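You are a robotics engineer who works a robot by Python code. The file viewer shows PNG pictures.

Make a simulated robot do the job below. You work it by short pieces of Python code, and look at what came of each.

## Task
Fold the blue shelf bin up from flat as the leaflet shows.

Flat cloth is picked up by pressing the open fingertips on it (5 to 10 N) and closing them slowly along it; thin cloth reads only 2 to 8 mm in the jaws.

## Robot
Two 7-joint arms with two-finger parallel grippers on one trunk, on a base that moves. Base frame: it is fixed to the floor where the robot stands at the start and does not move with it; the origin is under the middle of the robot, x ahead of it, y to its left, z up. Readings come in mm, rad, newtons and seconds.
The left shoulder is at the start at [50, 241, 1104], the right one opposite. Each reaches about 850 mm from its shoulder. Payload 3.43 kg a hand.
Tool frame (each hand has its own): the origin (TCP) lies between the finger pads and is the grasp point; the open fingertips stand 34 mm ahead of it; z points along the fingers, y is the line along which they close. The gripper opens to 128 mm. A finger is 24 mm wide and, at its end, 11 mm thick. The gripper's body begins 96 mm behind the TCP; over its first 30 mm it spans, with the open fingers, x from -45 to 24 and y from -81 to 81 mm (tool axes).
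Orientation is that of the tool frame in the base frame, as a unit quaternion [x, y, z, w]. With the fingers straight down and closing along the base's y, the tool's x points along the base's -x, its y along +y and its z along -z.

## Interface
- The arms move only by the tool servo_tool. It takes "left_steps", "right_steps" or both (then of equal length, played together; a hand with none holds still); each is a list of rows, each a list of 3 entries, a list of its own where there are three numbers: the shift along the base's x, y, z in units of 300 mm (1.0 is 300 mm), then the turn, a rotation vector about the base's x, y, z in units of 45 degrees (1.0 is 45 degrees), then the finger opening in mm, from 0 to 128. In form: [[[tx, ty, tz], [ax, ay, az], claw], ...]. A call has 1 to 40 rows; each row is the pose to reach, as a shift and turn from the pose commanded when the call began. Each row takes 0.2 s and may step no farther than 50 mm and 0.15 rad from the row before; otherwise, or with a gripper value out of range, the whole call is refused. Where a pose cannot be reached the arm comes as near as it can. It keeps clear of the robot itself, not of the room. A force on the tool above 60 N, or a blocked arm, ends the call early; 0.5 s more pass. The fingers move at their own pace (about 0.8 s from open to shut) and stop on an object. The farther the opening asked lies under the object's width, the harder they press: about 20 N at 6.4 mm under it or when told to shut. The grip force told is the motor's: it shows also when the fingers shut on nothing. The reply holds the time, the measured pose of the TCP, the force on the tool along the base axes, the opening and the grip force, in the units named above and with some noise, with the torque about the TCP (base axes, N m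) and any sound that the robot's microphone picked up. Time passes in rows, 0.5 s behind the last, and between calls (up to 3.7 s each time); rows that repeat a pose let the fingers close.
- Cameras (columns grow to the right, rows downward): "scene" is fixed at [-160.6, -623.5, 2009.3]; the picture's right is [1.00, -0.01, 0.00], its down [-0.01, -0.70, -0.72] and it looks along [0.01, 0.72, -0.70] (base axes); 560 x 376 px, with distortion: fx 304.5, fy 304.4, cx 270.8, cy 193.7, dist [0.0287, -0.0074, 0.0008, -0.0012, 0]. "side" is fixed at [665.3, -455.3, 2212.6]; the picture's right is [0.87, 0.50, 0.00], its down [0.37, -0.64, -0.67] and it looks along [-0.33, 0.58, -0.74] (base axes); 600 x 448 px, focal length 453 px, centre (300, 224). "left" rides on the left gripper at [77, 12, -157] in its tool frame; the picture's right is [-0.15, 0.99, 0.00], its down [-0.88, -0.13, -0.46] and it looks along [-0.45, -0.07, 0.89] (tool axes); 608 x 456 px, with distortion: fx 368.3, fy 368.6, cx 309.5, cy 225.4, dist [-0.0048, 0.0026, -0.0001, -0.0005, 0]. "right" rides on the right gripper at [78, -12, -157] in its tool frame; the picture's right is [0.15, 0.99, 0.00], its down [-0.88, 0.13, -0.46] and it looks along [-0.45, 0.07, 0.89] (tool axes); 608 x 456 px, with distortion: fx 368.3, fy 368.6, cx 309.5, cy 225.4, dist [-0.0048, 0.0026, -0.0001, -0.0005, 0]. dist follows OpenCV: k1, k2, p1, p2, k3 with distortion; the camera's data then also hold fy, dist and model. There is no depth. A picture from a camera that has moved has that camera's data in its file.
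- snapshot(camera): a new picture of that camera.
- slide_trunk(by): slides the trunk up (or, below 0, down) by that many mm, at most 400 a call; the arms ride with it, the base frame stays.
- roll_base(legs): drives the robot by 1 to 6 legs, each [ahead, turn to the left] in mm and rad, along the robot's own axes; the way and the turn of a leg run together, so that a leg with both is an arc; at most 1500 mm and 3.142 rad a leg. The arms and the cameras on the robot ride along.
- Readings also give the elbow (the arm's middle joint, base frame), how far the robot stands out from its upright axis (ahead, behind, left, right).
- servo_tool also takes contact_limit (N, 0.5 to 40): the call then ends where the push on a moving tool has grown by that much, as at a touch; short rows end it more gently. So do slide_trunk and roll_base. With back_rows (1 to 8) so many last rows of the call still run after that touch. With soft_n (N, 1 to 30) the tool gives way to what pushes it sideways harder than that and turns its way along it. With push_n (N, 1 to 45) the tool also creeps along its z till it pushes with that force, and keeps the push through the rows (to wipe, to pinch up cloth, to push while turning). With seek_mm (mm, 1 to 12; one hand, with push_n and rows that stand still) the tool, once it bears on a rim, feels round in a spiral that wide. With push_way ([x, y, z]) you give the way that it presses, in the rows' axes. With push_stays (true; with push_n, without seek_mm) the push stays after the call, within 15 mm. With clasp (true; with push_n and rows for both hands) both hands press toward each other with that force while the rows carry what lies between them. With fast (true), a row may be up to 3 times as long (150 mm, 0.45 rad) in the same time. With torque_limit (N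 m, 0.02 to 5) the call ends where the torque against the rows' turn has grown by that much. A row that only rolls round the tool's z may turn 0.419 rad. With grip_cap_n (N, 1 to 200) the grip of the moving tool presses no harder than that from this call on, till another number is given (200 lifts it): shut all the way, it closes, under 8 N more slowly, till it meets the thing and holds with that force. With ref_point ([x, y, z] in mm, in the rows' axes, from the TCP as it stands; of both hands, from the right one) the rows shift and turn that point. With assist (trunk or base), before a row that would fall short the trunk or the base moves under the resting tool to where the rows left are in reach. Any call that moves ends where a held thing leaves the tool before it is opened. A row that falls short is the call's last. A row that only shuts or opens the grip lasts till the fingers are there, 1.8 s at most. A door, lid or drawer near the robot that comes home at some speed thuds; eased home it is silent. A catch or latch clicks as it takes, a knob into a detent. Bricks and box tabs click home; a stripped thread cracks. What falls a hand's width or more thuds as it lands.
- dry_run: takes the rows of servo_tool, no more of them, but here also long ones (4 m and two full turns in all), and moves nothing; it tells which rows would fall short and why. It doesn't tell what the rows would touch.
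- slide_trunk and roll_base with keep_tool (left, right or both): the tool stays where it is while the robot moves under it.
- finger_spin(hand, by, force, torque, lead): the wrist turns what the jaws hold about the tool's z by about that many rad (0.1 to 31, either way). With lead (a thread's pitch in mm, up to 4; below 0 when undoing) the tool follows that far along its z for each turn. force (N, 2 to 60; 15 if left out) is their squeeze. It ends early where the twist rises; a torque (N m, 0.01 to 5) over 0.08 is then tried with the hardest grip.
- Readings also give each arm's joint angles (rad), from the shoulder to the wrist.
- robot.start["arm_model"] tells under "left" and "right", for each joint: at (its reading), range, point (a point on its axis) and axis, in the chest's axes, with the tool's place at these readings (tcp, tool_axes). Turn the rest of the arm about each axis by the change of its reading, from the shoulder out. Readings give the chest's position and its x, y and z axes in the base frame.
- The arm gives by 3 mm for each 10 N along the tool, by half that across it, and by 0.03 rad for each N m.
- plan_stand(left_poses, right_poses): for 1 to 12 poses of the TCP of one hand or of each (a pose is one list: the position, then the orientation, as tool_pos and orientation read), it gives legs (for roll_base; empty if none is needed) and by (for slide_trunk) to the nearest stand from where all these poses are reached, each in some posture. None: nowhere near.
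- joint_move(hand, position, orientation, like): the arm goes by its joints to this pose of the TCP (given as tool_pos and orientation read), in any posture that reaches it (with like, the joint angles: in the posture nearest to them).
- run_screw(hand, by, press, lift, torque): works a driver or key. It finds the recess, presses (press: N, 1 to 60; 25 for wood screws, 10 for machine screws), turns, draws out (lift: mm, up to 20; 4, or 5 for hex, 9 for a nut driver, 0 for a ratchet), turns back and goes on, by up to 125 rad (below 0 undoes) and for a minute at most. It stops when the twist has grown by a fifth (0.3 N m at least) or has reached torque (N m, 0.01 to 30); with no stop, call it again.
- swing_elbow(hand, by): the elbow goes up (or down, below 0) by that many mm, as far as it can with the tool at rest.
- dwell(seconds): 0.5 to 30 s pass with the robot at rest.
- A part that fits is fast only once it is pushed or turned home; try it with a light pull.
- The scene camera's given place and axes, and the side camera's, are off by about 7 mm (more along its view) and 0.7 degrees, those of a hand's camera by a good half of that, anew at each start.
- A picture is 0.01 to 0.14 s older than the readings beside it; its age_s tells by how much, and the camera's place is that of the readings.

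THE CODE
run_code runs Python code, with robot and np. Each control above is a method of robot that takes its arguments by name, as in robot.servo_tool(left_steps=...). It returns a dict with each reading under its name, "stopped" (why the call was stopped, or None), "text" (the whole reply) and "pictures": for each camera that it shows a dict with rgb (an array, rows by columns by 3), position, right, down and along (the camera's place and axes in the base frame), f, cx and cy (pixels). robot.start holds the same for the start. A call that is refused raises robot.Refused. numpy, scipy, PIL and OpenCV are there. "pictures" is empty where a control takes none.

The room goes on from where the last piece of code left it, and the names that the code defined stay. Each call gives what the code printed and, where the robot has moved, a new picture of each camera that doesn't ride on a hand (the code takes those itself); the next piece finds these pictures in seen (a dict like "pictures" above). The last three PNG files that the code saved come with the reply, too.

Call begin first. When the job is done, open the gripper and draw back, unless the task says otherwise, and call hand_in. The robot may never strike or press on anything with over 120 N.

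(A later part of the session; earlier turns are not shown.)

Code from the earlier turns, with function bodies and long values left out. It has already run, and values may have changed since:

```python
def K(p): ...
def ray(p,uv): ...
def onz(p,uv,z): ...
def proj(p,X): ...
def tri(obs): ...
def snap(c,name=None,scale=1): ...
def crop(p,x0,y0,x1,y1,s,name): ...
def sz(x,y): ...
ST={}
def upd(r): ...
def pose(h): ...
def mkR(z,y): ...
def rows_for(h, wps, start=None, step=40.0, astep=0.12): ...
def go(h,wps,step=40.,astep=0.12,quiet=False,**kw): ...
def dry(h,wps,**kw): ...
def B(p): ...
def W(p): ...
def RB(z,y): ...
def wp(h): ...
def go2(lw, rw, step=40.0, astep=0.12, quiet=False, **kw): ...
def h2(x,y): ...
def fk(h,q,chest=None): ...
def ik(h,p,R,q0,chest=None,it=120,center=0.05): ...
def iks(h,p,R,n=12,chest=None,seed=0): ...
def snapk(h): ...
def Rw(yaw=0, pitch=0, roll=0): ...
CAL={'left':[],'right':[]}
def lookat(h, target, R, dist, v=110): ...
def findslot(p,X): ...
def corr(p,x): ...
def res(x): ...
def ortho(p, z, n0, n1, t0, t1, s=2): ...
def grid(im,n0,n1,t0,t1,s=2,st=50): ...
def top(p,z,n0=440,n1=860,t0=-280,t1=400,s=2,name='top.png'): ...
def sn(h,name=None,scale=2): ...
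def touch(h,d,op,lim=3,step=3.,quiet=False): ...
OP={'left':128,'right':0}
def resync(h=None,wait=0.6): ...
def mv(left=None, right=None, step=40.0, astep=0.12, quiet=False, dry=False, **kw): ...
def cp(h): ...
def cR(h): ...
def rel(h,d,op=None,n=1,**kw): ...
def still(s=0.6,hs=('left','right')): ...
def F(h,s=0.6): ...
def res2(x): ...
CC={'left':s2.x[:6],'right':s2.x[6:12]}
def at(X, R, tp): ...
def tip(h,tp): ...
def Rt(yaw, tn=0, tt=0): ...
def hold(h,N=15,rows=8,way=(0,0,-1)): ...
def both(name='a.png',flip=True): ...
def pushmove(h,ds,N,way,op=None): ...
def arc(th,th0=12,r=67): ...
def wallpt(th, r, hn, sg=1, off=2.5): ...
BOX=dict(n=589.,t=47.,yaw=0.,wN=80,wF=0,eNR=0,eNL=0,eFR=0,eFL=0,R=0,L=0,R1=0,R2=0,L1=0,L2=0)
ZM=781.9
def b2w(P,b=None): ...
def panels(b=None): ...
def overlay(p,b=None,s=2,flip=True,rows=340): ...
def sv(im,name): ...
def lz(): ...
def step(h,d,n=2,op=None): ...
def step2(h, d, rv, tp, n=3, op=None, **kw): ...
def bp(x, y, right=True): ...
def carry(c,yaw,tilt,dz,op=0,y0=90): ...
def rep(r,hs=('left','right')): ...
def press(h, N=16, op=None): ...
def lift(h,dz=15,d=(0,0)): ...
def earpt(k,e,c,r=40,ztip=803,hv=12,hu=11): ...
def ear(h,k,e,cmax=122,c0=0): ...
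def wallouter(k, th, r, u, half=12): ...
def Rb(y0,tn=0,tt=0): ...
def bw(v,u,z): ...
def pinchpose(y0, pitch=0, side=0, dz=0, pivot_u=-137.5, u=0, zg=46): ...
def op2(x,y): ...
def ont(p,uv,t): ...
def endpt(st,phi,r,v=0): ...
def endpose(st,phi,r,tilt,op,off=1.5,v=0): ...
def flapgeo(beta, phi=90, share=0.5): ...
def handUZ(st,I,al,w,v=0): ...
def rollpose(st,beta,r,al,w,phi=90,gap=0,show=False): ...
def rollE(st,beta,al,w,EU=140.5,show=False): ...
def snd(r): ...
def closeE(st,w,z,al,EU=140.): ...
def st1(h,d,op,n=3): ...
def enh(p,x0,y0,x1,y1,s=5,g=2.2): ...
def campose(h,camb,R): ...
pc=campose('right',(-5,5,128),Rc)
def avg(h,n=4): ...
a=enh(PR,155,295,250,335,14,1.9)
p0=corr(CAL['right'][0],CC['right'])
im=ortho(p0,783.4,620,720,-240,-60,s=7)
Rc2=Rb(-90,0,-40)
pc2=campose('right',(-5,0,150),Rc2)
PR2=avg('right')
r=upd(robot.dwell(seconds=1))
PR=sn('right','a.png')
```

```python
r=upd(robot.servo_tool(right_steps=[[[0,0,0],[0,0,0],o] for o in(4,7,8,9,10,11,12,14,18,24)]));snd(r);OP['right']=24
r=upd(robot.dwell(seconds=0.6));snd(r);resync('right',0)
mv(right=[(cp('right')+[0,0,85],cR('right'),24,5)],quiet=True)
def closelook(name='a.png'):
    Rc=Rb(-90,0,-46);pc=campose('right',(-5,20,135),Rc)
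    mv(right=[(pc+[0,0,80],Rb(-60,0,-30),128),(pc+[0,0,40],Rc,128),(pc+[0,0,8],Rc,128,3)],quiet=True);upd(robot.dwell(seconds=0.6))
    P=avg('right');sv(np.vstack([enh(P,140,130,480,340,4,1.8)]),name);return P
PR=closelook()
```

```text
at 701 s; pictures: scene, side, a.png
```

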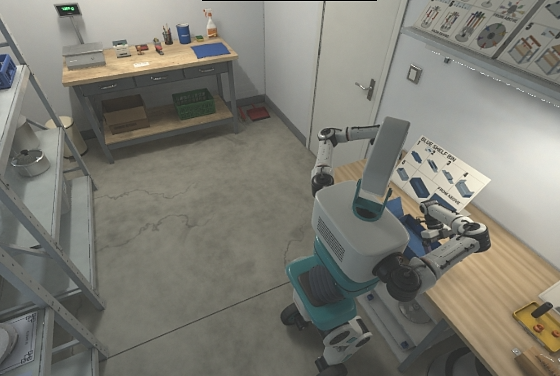

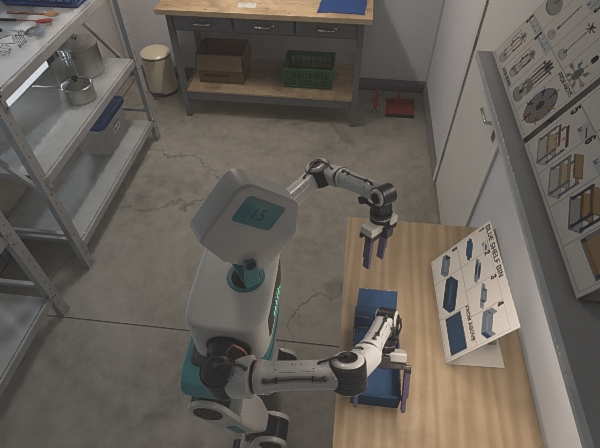

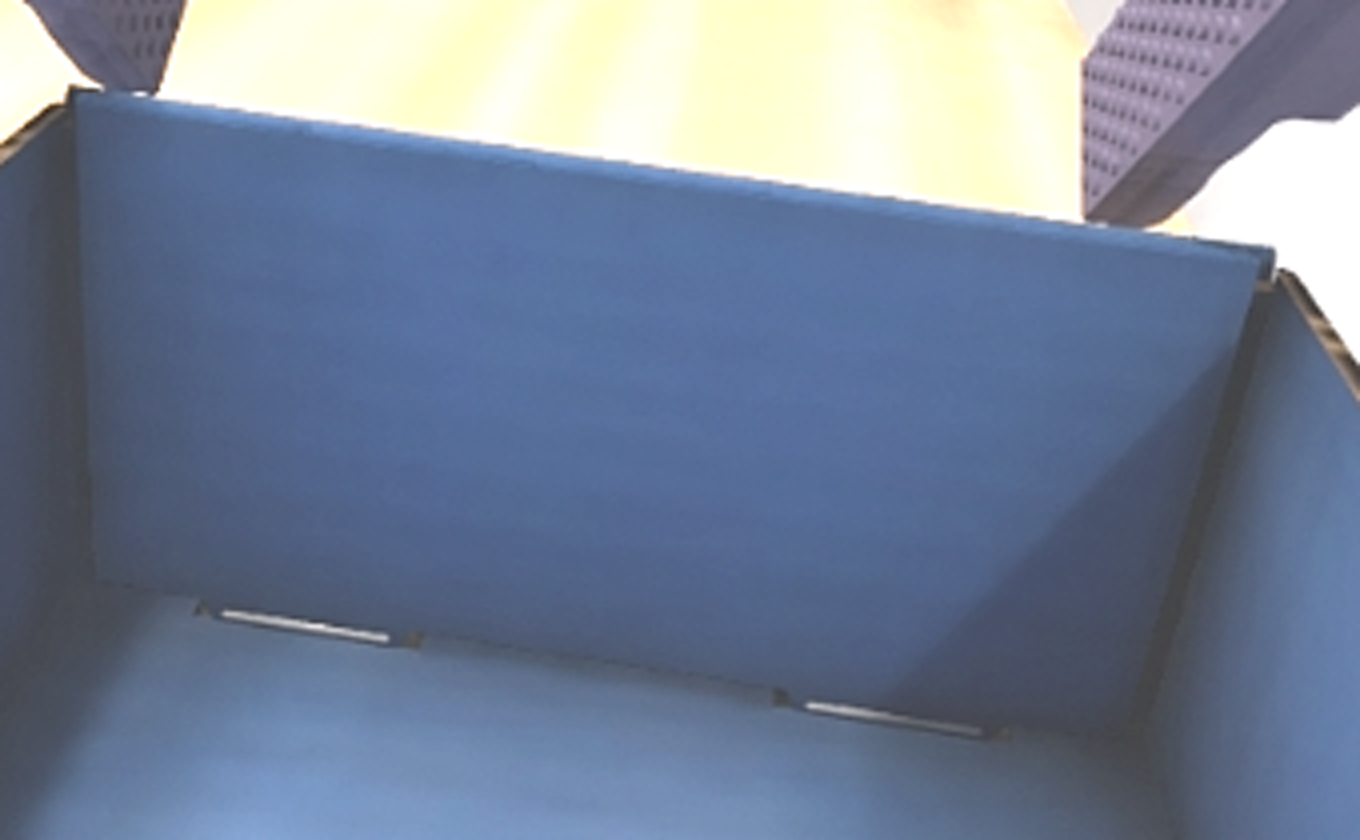

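```python
sv(np.vstack([enh(PR,172,268,267,302,14,1.9),enh(PR,315,290,410,324,14,2.1)]),'a.png')
print(W(PR['position'])-[590,2,ZM])
```

```text
[ -8.506  20.754 146.022]
at 701 s; pictures: a.png
```

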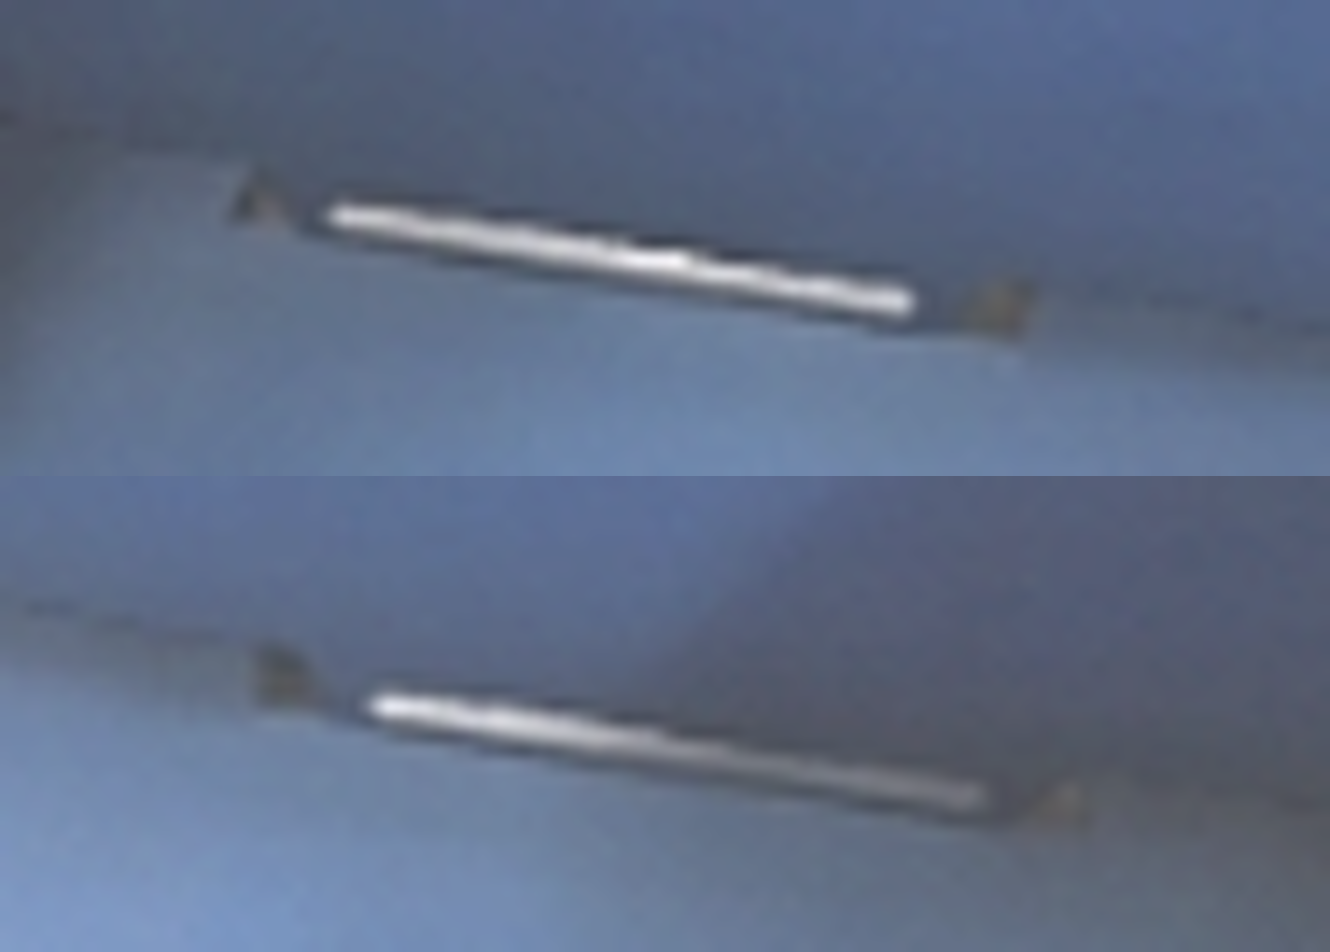

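```python
Rs=Rb(-90,0,-17);ps=campose('right',(-5,-56,218),Rs);print(ps-[590,2,ZM])
mv(right=[(cp('right')+[0,-20,50],cR('right'),128),(ps+[0,0,50],Rs,128)],quiet=True)
mv(right=[(ps,Rs,128,4)],contact_limit=3,quiet=True);upd(robot.dwell(seconds=0.6))
PS=avg('right',6)
def zoomat(P,X,hw=48,hh=17,s=14,g=1.7):
    u,v=proj(P,B(X))[0];x=int(607-u);y=int(339-v);y=min(max(y,hh),340-hh);return enh(P,x-hw,y-hh,x+hw,y+hh,s,g)
sv(np.vstack([zoomat(PS,bw(37,-129,2)),zoomat(PS,bw(-37,-129,2))]),'a.png')
sv(enh(PS,100,120,520,340,3,1.5),'b.png')
```

```text
[   7.    -176.494   90.665]
at 706 s; pictures: scene, side, a.png, b.png
```

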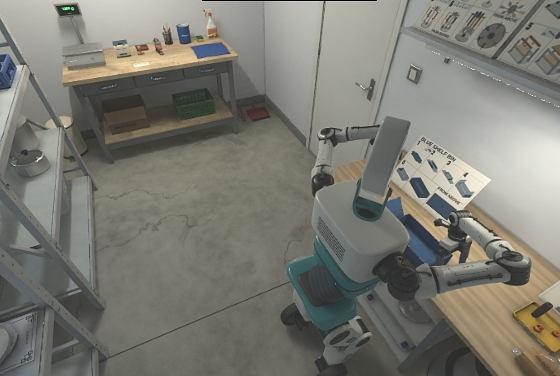

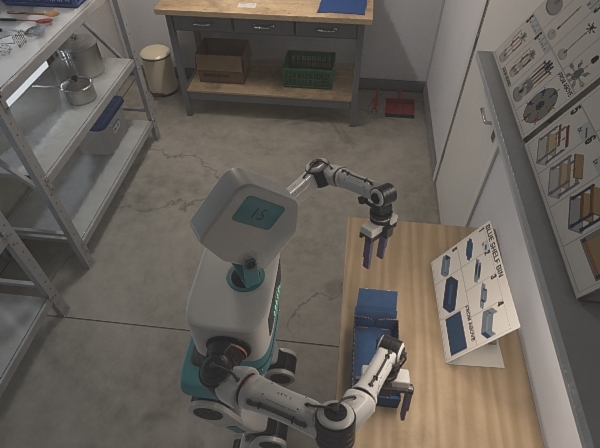

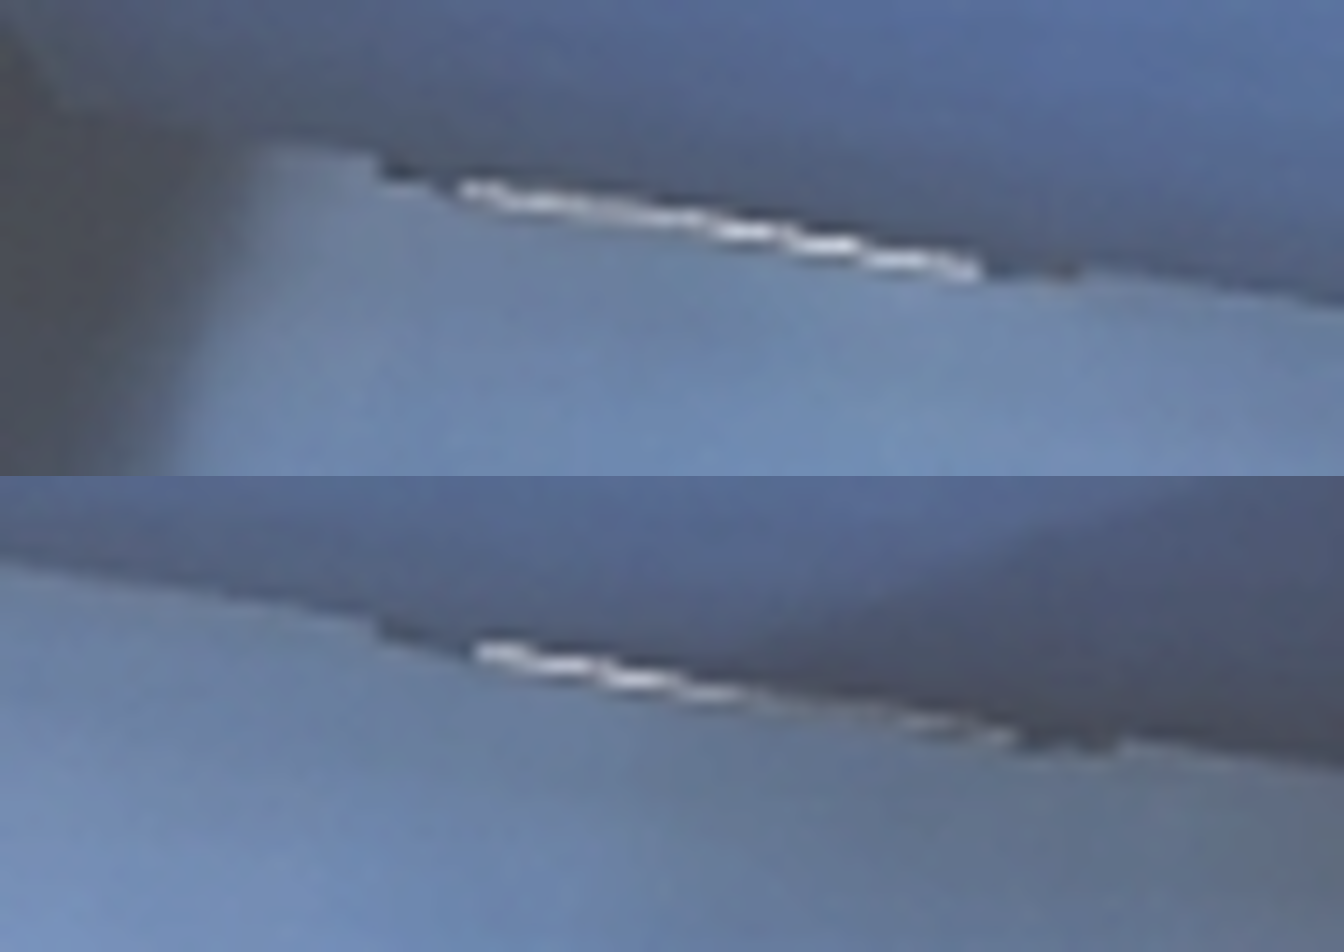

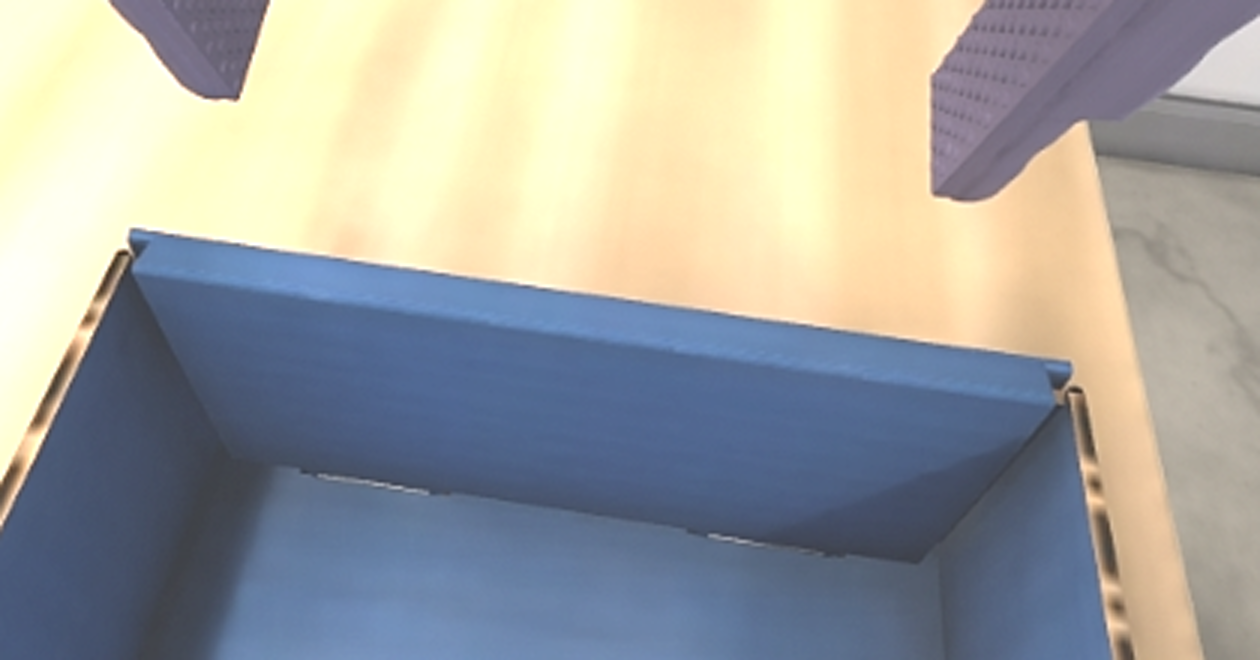

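```python
mv(right=[(ps+[0,0,60],Rs,60),(bw(0,-140,170),Rb(-45),28),(bw(0,-134,130),Rb(0),28)],quiet=True)
mv(right=[(bw(-1,-134.5,48),Rb(0),28,7)],quiet=True)
st1('right',[0,0,0],15)
r=upd(robot.servo_tool(right_steps=[[[0,0,0],[0,0,0],0]]*4));snd(r);rep(r,('right',));OP['right']=0
r=upd(robot.servo_tool(right_steps=[[[0,0,0],[0,0,0],0]]*4,grip_cap_n=4));snd(r);rep(r,('right',))
for i in range(3): st1('right',[0,0,-2],0,4)
r=upd(robot.dwell(seconds=2));snd(r);rep(r,('right',))
PR=sn('right','a.png')
```

```text
[0, 0, 0] 15 F [-0.2 -0.1  0.6] open 15.2 grip 0.0 [ 588.9 -132.6  829.3]
t=714.8 stopped=None
 right: p=[ 588.9 -132.6  829.3] z=[-0. -0. -1.] y=[ 0.  1. -0.] F=[0.4 0.4 0. ] T=[ 0.05 -0.01  0.02] op=8.8 g=20.6
t=715.7 stopped=None
 right: p=[ 586.9 -132.2  830.3] z=[-0. -0. -1.] y=[ 0.  1. -0.] F=[-0.6 -0.1 -0.4] T=[-0.07 -0.03  0.  ] op=9.4 g=5.4
[0, 0, -2] 0 F [-0.8  0.1  0.3] open 9.4 grip 4.9 [ 587.  -132.1  829.7]
[0, 0, -2] 0 F [ 1.  -1.1  4.3] open 9.4 grip 5.3 [ 587.5 -134.8  829.8]
[0, 0, -2] 0 F [0.4 0.1 5.1] open 9.3 grip 5.3 [ 588.4 -132.   826.8]
t=722.5 stopped=None
 right: p=[ 588.4 -132.   826.8] z=[ 0. -0. -1.] y=[ 0.01  1.   -0.  ] F=[ 0.4 -0.5  5. ] T=[-0.04 -0.02  0.03] op=9.3 g=4.8
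at 723 s; pictures: scene, side, a.png
```

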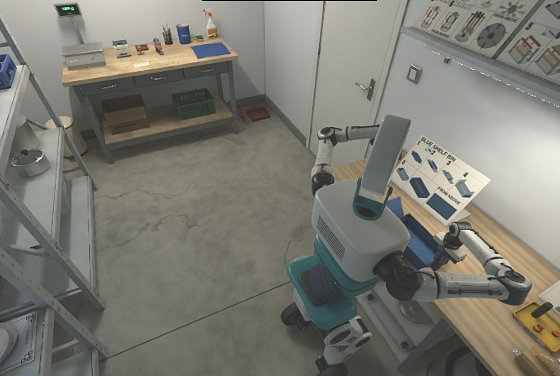

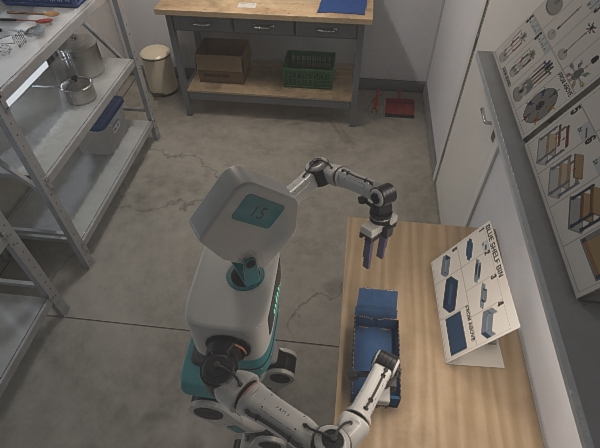

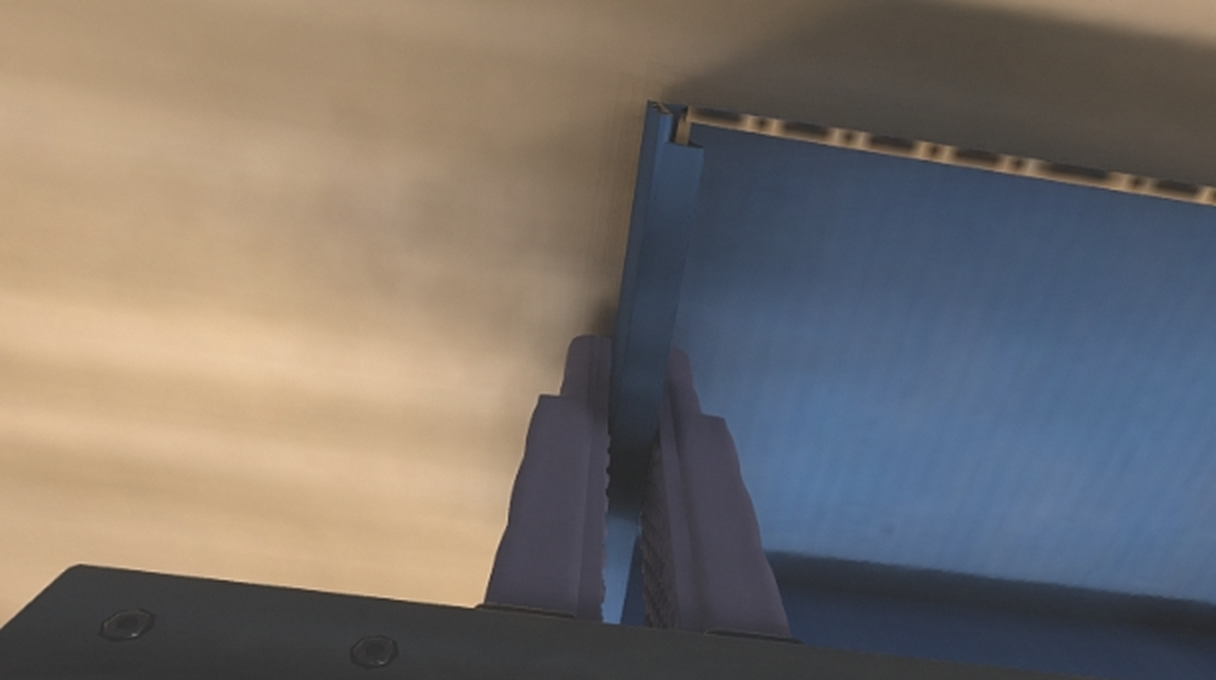

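```python
resync('right')
print(wp('right'))
P=sn('right','a.png')
```

```text
[ 588.354 -131.916  826.8  ]
at 723 s; pictures: scene, side, a.png
```

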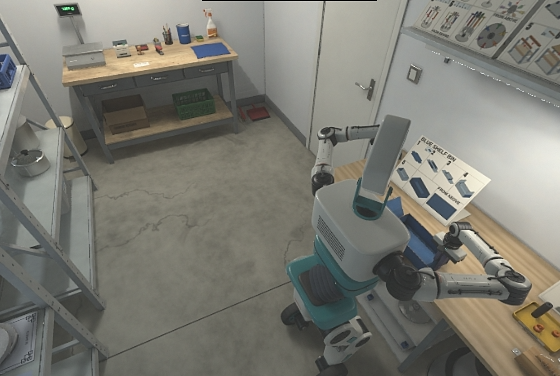

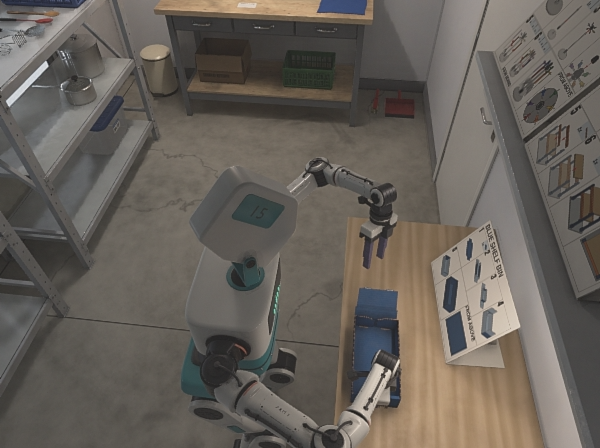

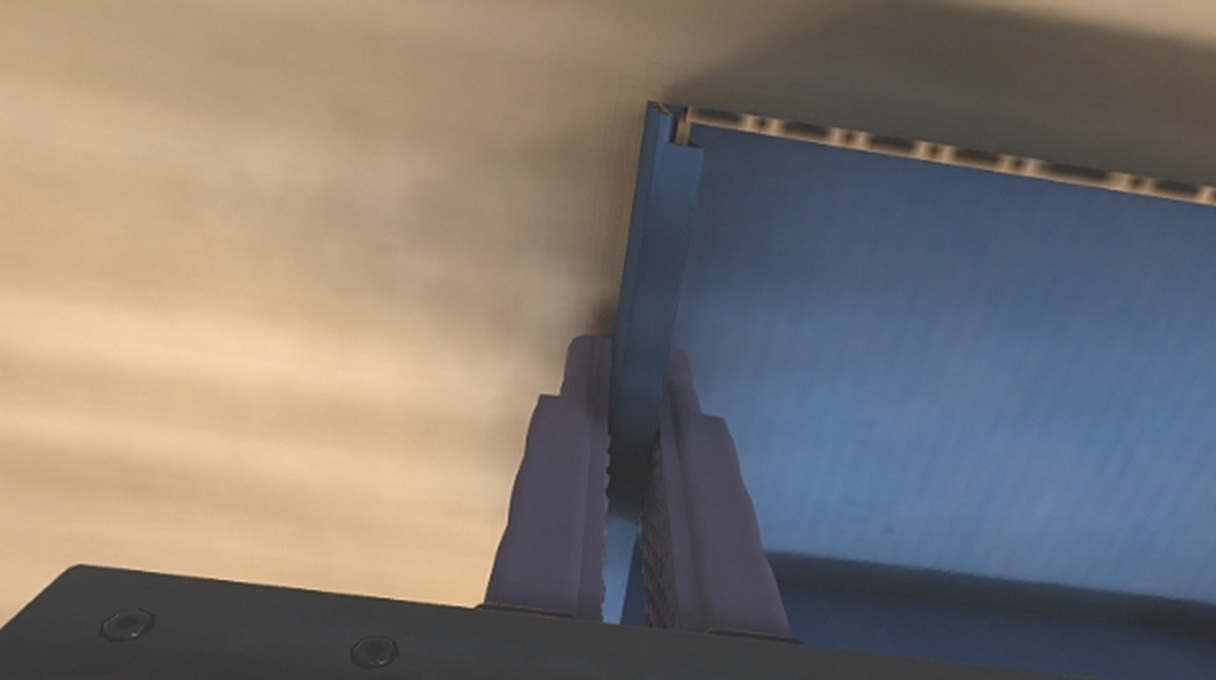

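```python
LOG=[]
def upd(r):
    for k,v in r.items():
        if k not in('pictures',): ST[k]=v
    tx=r.get('text','')
    for l in tx.split('\n'):
        if any(w in l.lower() for w in('click','sound','thud','crack','microphone','heard')):
            LOG.append((r.get('time_s'),l));print('  ##SOUND',r.get('time_s'),l)
    return r
r=upd(robot.dwell(seconds=0.5));print(r['text']);print([k for k in r.keys()])
st1('right',[0,0,1.0],12)
resync('right')
p=wp('right')
mv(right=[(p,Rb(0),24,3)],quiet=True,grip_cap_n=200)
mv(right=[(p+[0,0,110],Rb(0),24)],quiet=True)
P=closelook()
```

```text
time_s: 723.6
left_tool_pos: [407.9, 461.3, 1040.6]
left_orientation: [0.141, 0.986, -0.073, 0.045]
left_force: [-0.1, 0.1, 0.1]
left_mean force: [-0.21, 0.27, 0.11]
left_ft_torque: [-0.01, -0.02, 0.02]
left_opening: 60.4
left_grip_force: 0.1
left_joint angles: [1.716, 1.019, -1.328, 1.815, 1.861, -1.778, 0.169]
left_elbow: [125.7, 594.0, 1169.6]
right_tool_pos: [591.6, 116.5, 826.8]
right_orientation: [-0.203, 0.979, 0.0, 0.001]
right_force: [0.9, -0.4, 5.9]
right_mean force: [1.19, 0.33, 5.07]
right_ft_torque: [0.02, 0.05, 0.0]
right_opening: 9.3
right_grip_force: 5.5
right_joint angles: [1.618, 0.545, -1.874, 1.705, 1.574, -1.288, 1.157]
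right_elbow: [570.2, -171.7, 1146.1]
trunk travel left (down, up): [-307.0, 94.0]
robot x, y, heading: [116.9, 51.6, 0.415]
stands out: [505.0, 280.0, 562.0, 452.0]
chest position: [118.2, 51.1, 1139.0]
chest axes: [[0.9165, 0.4, 0.0004], [-0.4, 0.9165, -0.0001], [-0.0004, -0.0001, 1.0]]
stops so far: 1, the hardest at 107 N
['stopped', 'text', 'time_s', 'left_tool_pos', 'left_orientation', 'left_force', 'left_mean force', 'left_ft_torque', 'left_opening', 'left_grip_force', 'left_joint angles', 'left_elbow', 'right_tool_pos', 'right_orientation', 'right_force', 'right_mean force', 'right_ft_torque', 'right_opening', 'right_grip_force', 'right_joint angles', 'right_elbow', 'trunk travel left (down, up)', 'robot x, y, heading', 'stands out', 'chest position', 'chest axes', 'stops so far', 'pictures']
[0, 0, 1.0] 12 F [ 0.1  0.1 -0.1] open 12.4 grip 0.1 [ 587.6 -132.4  826.1]
at 733 s; pictures: scene, side, a.png
```

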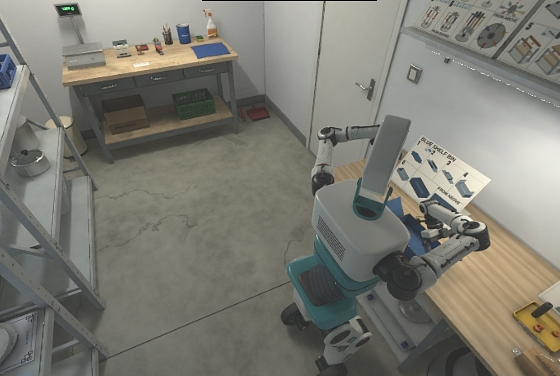

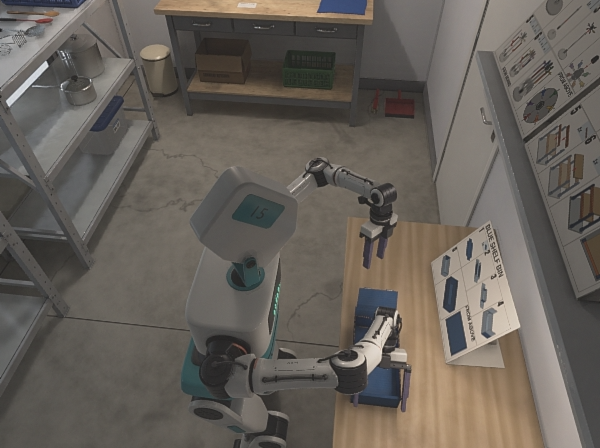

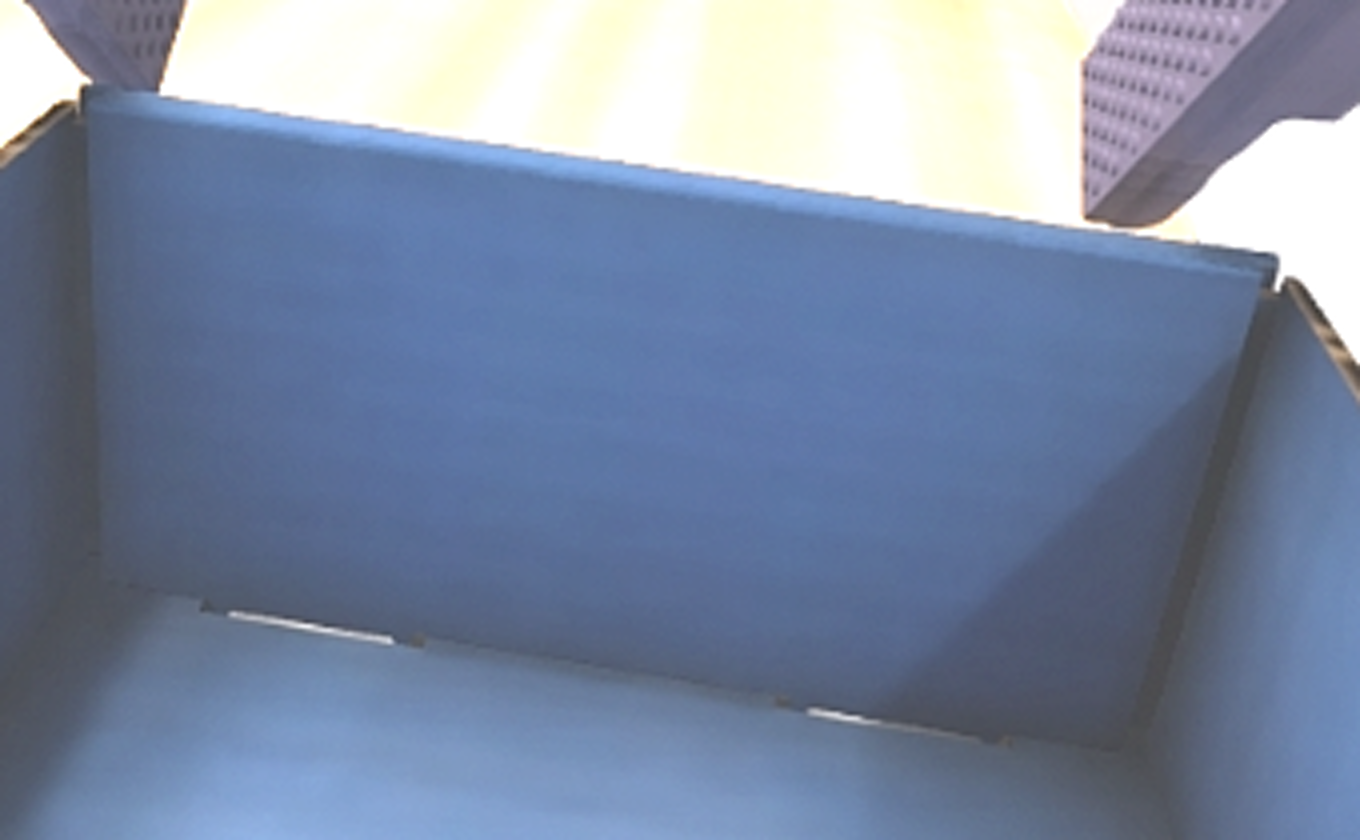

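```python
im=np.vstack([zoomat(P,bw(37,-129,2)),zoomat(P,bw(-37,-129,2))]);sv(im,'a.png')
sv(overlay(P,BOX),'b.png')
```

```text
at 733 s; pictures: a.png, b.png
```

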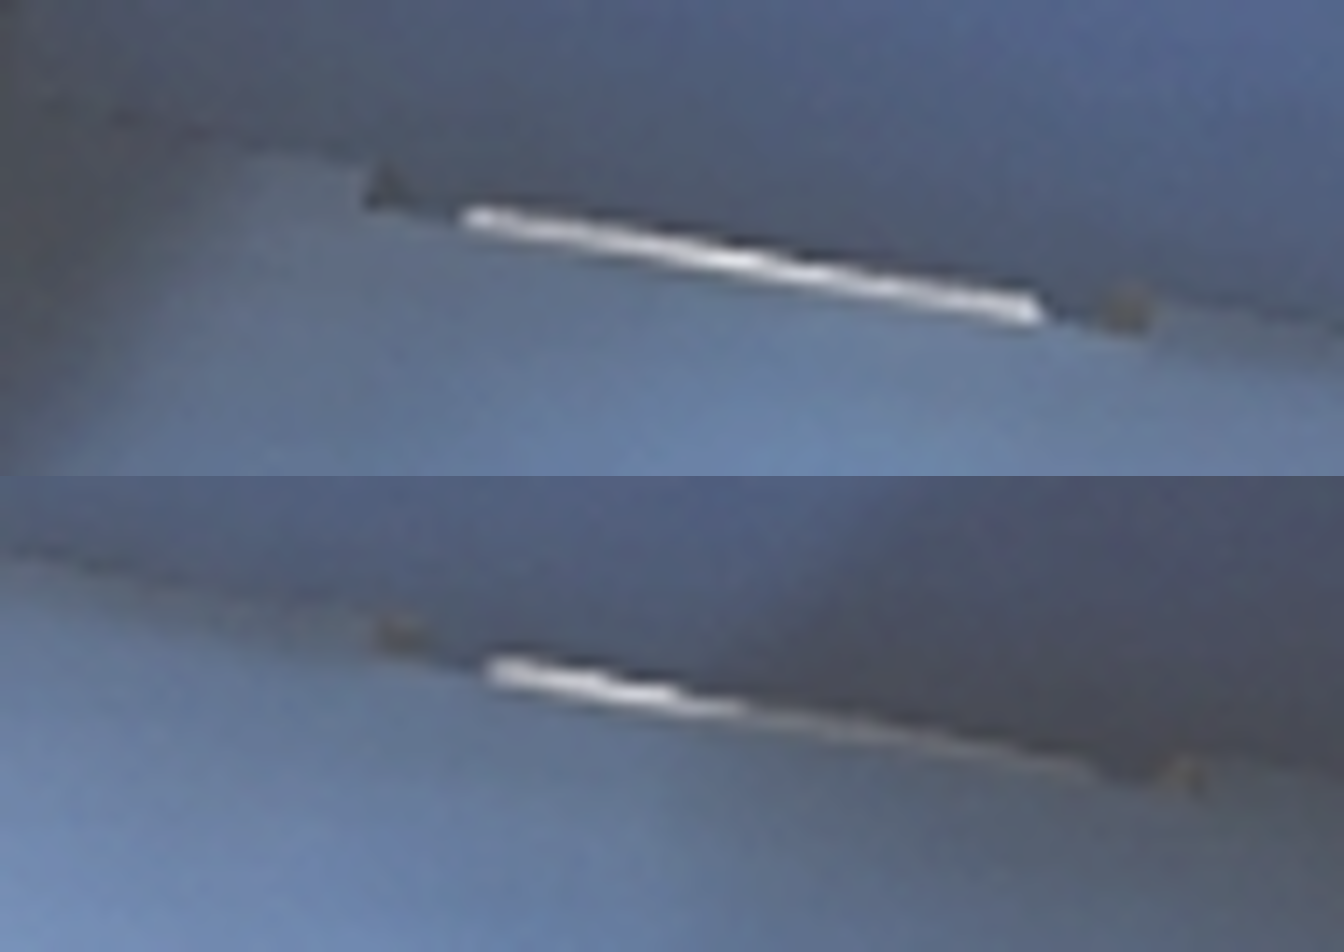

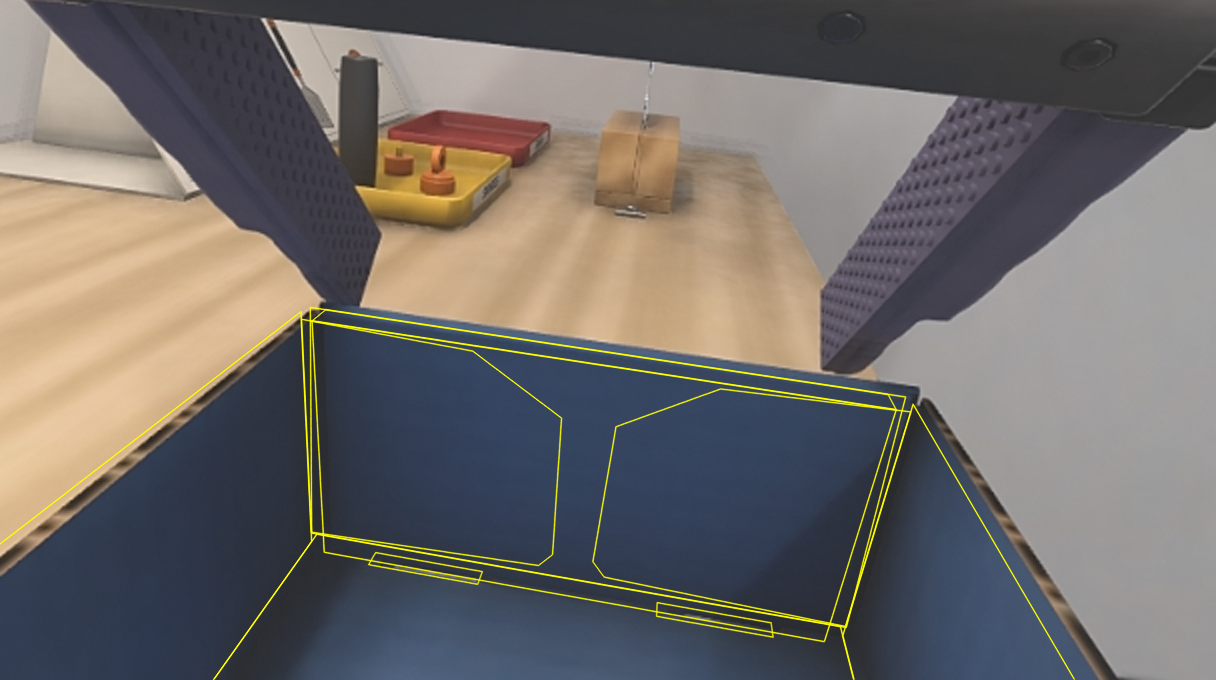

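```python
BOX['n']=588.7;BOX['t']=0
p=wp('right')
mv(right=[(p+[0,0,50],Rb(-60,0,-30),128),(bw(0,-133,34+130),Rb(0),0),(bw(0,-133,34+85),Rb(0),0,4),(bw(0,-133,34+73),Rb(0),0,4)],quiet=True)
f0=F('right');print(f0,wp('right')-bw(0,0,34))
for i in range(16):
    step('right',[0,0,-0.6 if i<8 else -1.0],1);f=F('right',0.5)
    print(i,f.round(1),(wp('right')-bw(0,0,34)).round(2))
    if f[2]>20: break
```

```text
[-0.622  0.82  -0.5  ] [  -1.185 -133.076   74.2  ]
0 [ 0.5  0.4 -0.8] [  -1.13 -133.21   74.3 ]
1 [-0.4 -0.1  0.6] [  -0.82 -133.24   72.  ]
2 [-0.2  0.3 -1.3] [   0.62 -132.45   71.5 ]
3 [ 0.4  0.4 -0.5] [   0.89 -133.33   72.  ]
4 [ 1.1 -0.3  1.4] [   1.54 -132.85   70.6 ]
5 [ 0.3 -0.3 -0.2] [   0.13 -130.59   71.7 ]
  ##SOUND 744.7 heard: click, click
6 [-0.2 -0.5  2.8] [   0.13 -130.59   71.2 ]
7 [-1.3 -0.5  3.4] [   0.17 -130.5    71.2 ]
8 [0.1 1.2 5.1] [   0.78 -131.1    70.9 ]
9 [-1.9  1.5  6. ] [   0.87 -131.14   70.9 ]
10 [-2.3  1.2  8.3] [   0.83 -131.23   70.9 ]
11 [-2.8  0.4 12.7] [   0.87 -131.14   70.7 ]
12 [-2.2  0.5 13.7] [   0.82 -131.01   70.6 ]
13 [-2.1  0.2 15.7] [   0.89 -130.6    70.5 ]
14 [-2.8  0.3 15.6] [   0.89 -130.6    70.5 ]
15 [-1.9  1.4 16.7] [   0.9  -130.83   70.4 ]
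at 753 s; pictures: scene, side
```

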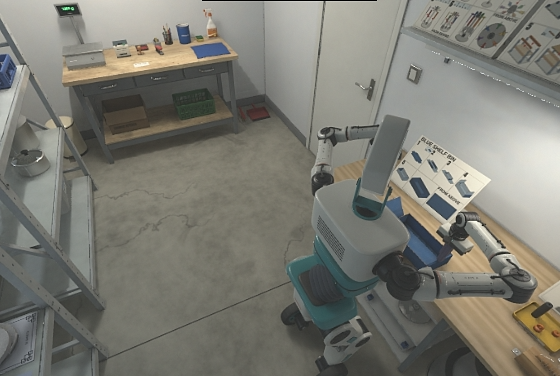

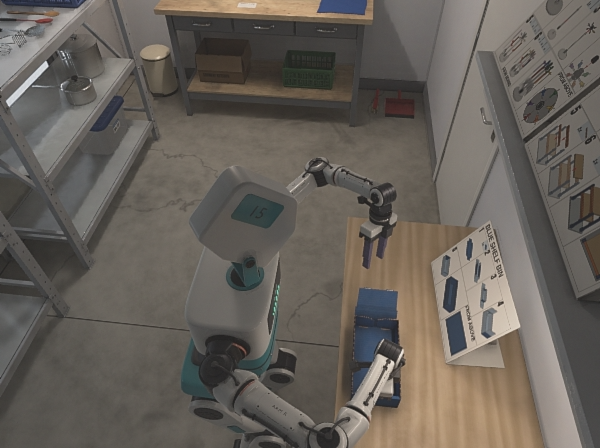

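```python
step('right',[0,0,12],3);resync('right')
p=wp('right')
mv(right=[(bw(0,-133,34+130),Rb(0),0)],quiet=True)
P=closelook()
im=np.vstack([zoomat(P,bw(37,-129,2)),zoomat(P,bw(-37,-129,2))]);sv(im,'b.png')
sv(overlay(P,BOX),'c.png');PR_home=P
```

```text
at 760 s; pictures: scene, side, a.png, b.png, c.png
```

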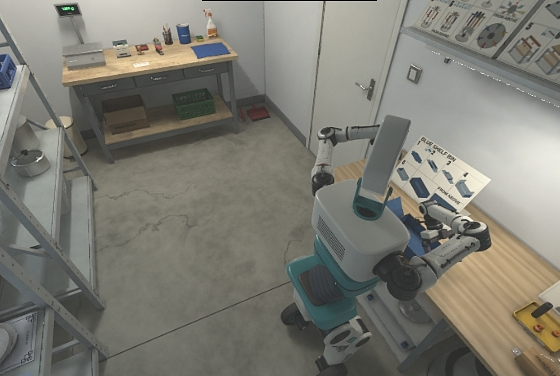

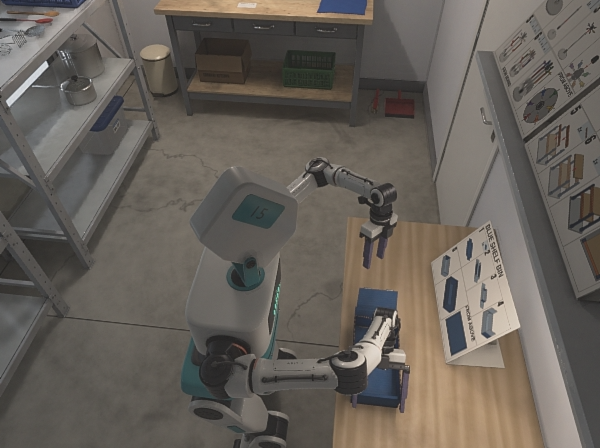

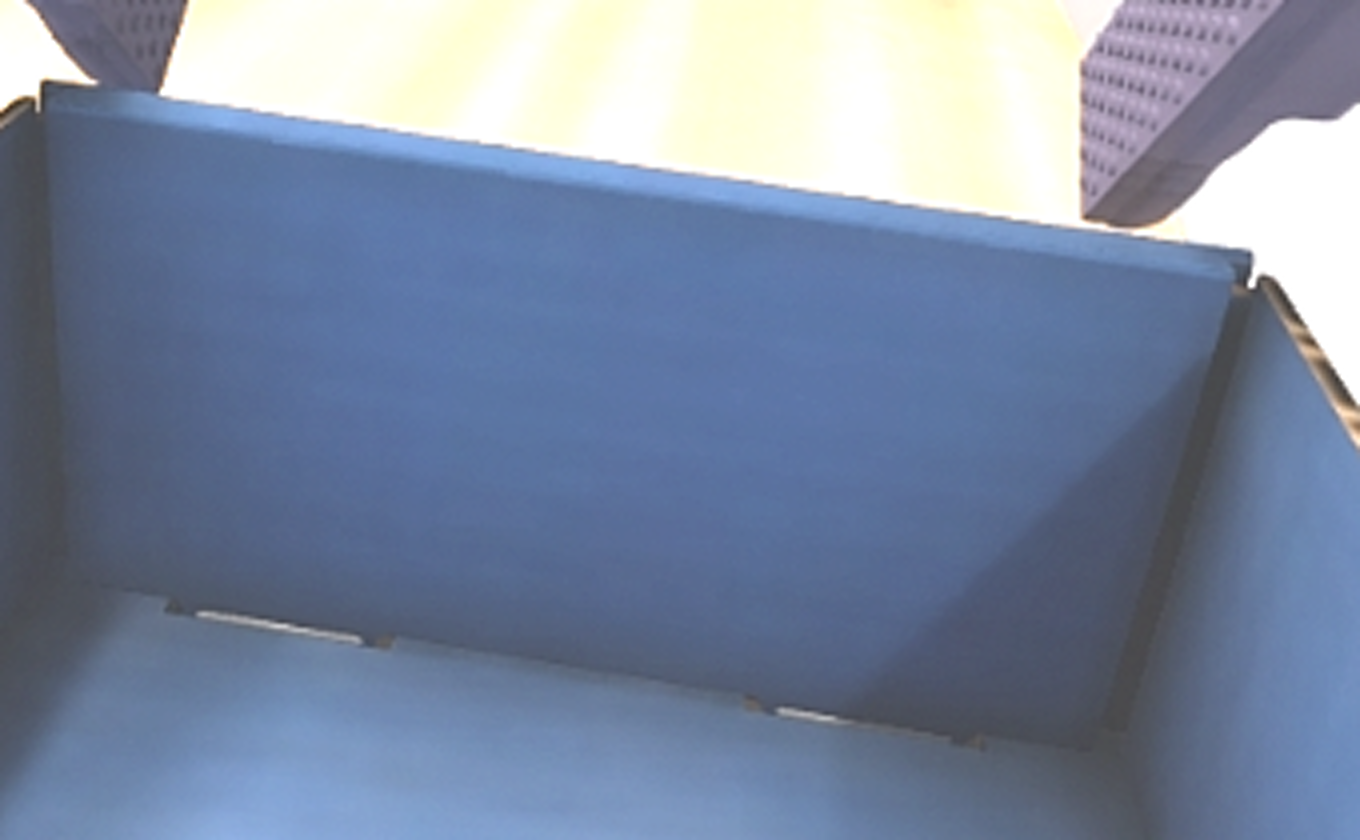

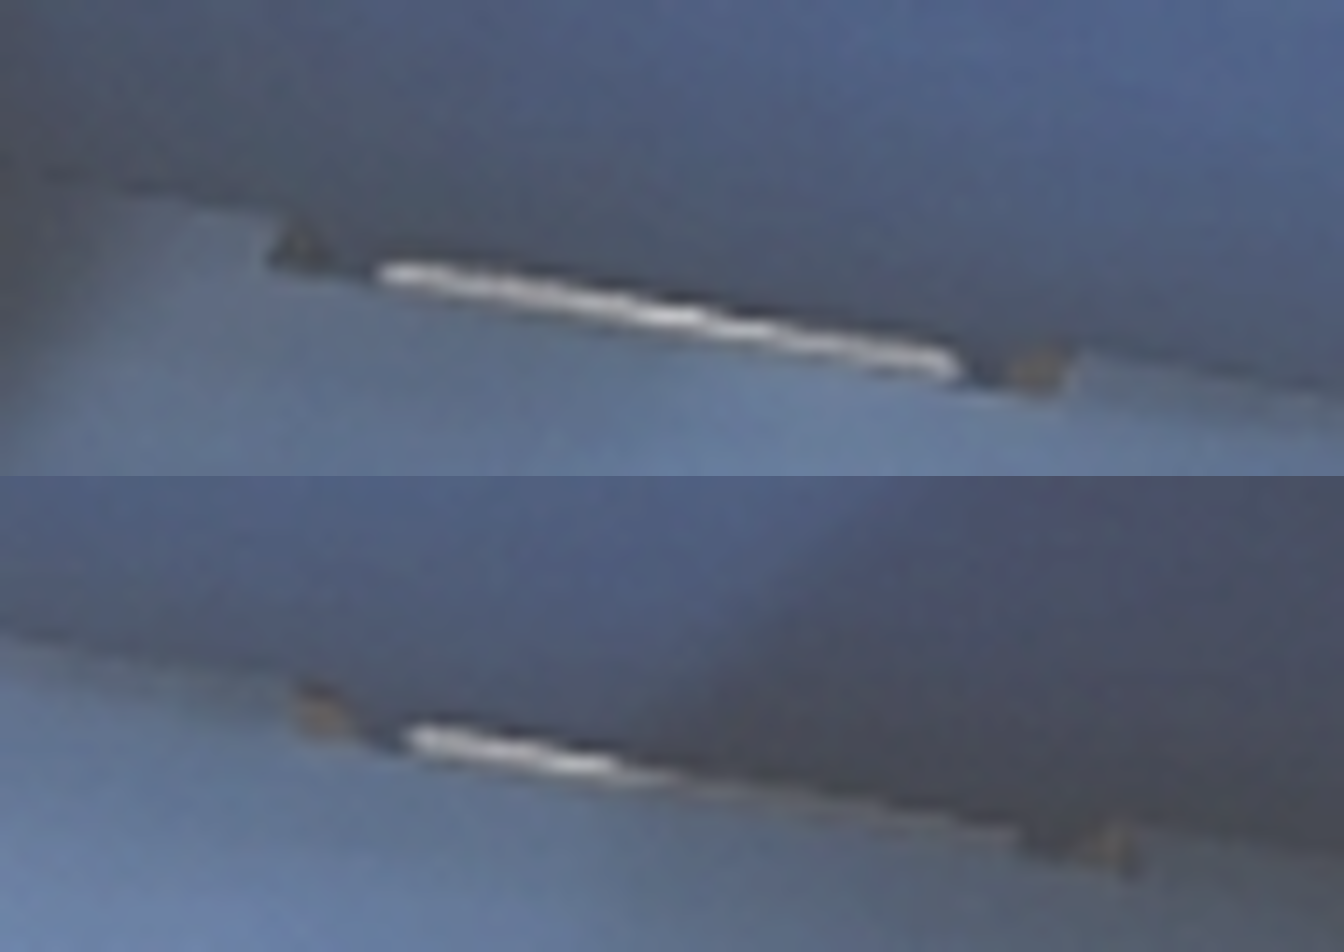

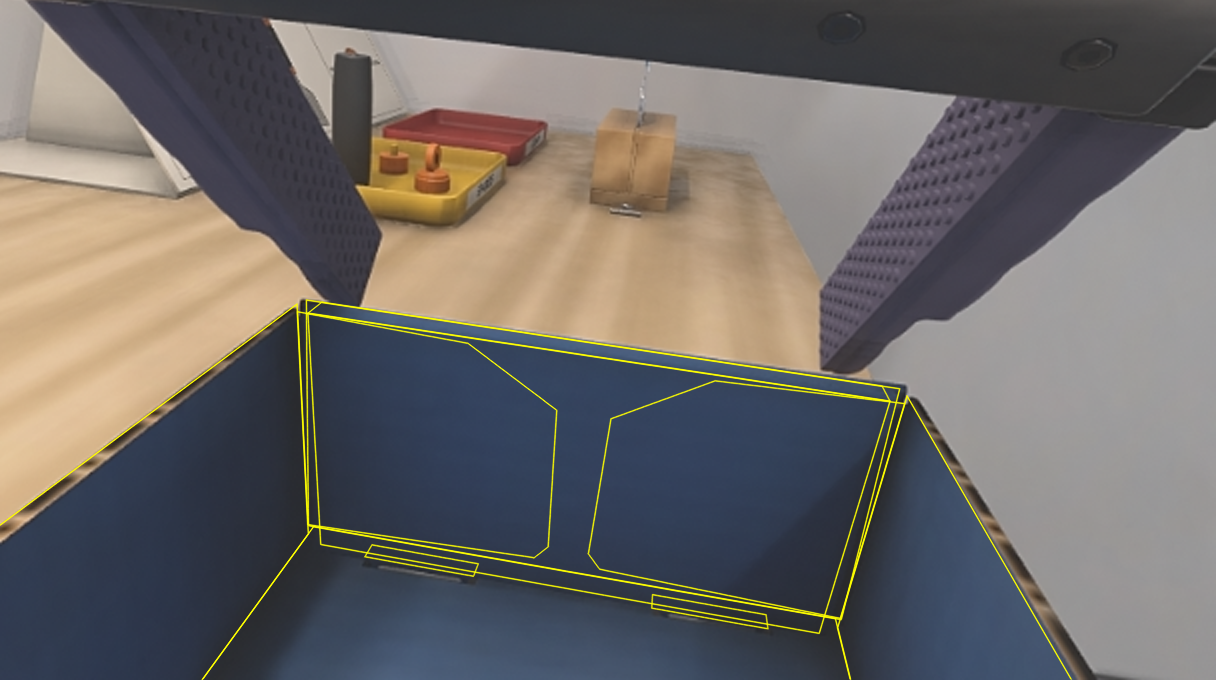

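```python
BOX['n']=589.3;BOX['t']=2.5
p=wp('right')
Rv=Rb(80,0,10);pv=campose('right',(0,0,370),Rv);print(pv-bw(0,0,0))
wps=[(p+[0,0,60],Rb(-60,0,-30),128),(bw(0,-60,200),Rb(0),128),(pv,Rv,128,3)]
r=mv(right=wps,dry=True)
print(wp('left')-bw(0,0,0))
```

```text
[  1.727 104.963 229.086]
every row is in reach
[-29.187 254.372 257.3  ]
at 760 s; pictures: scene, side
```

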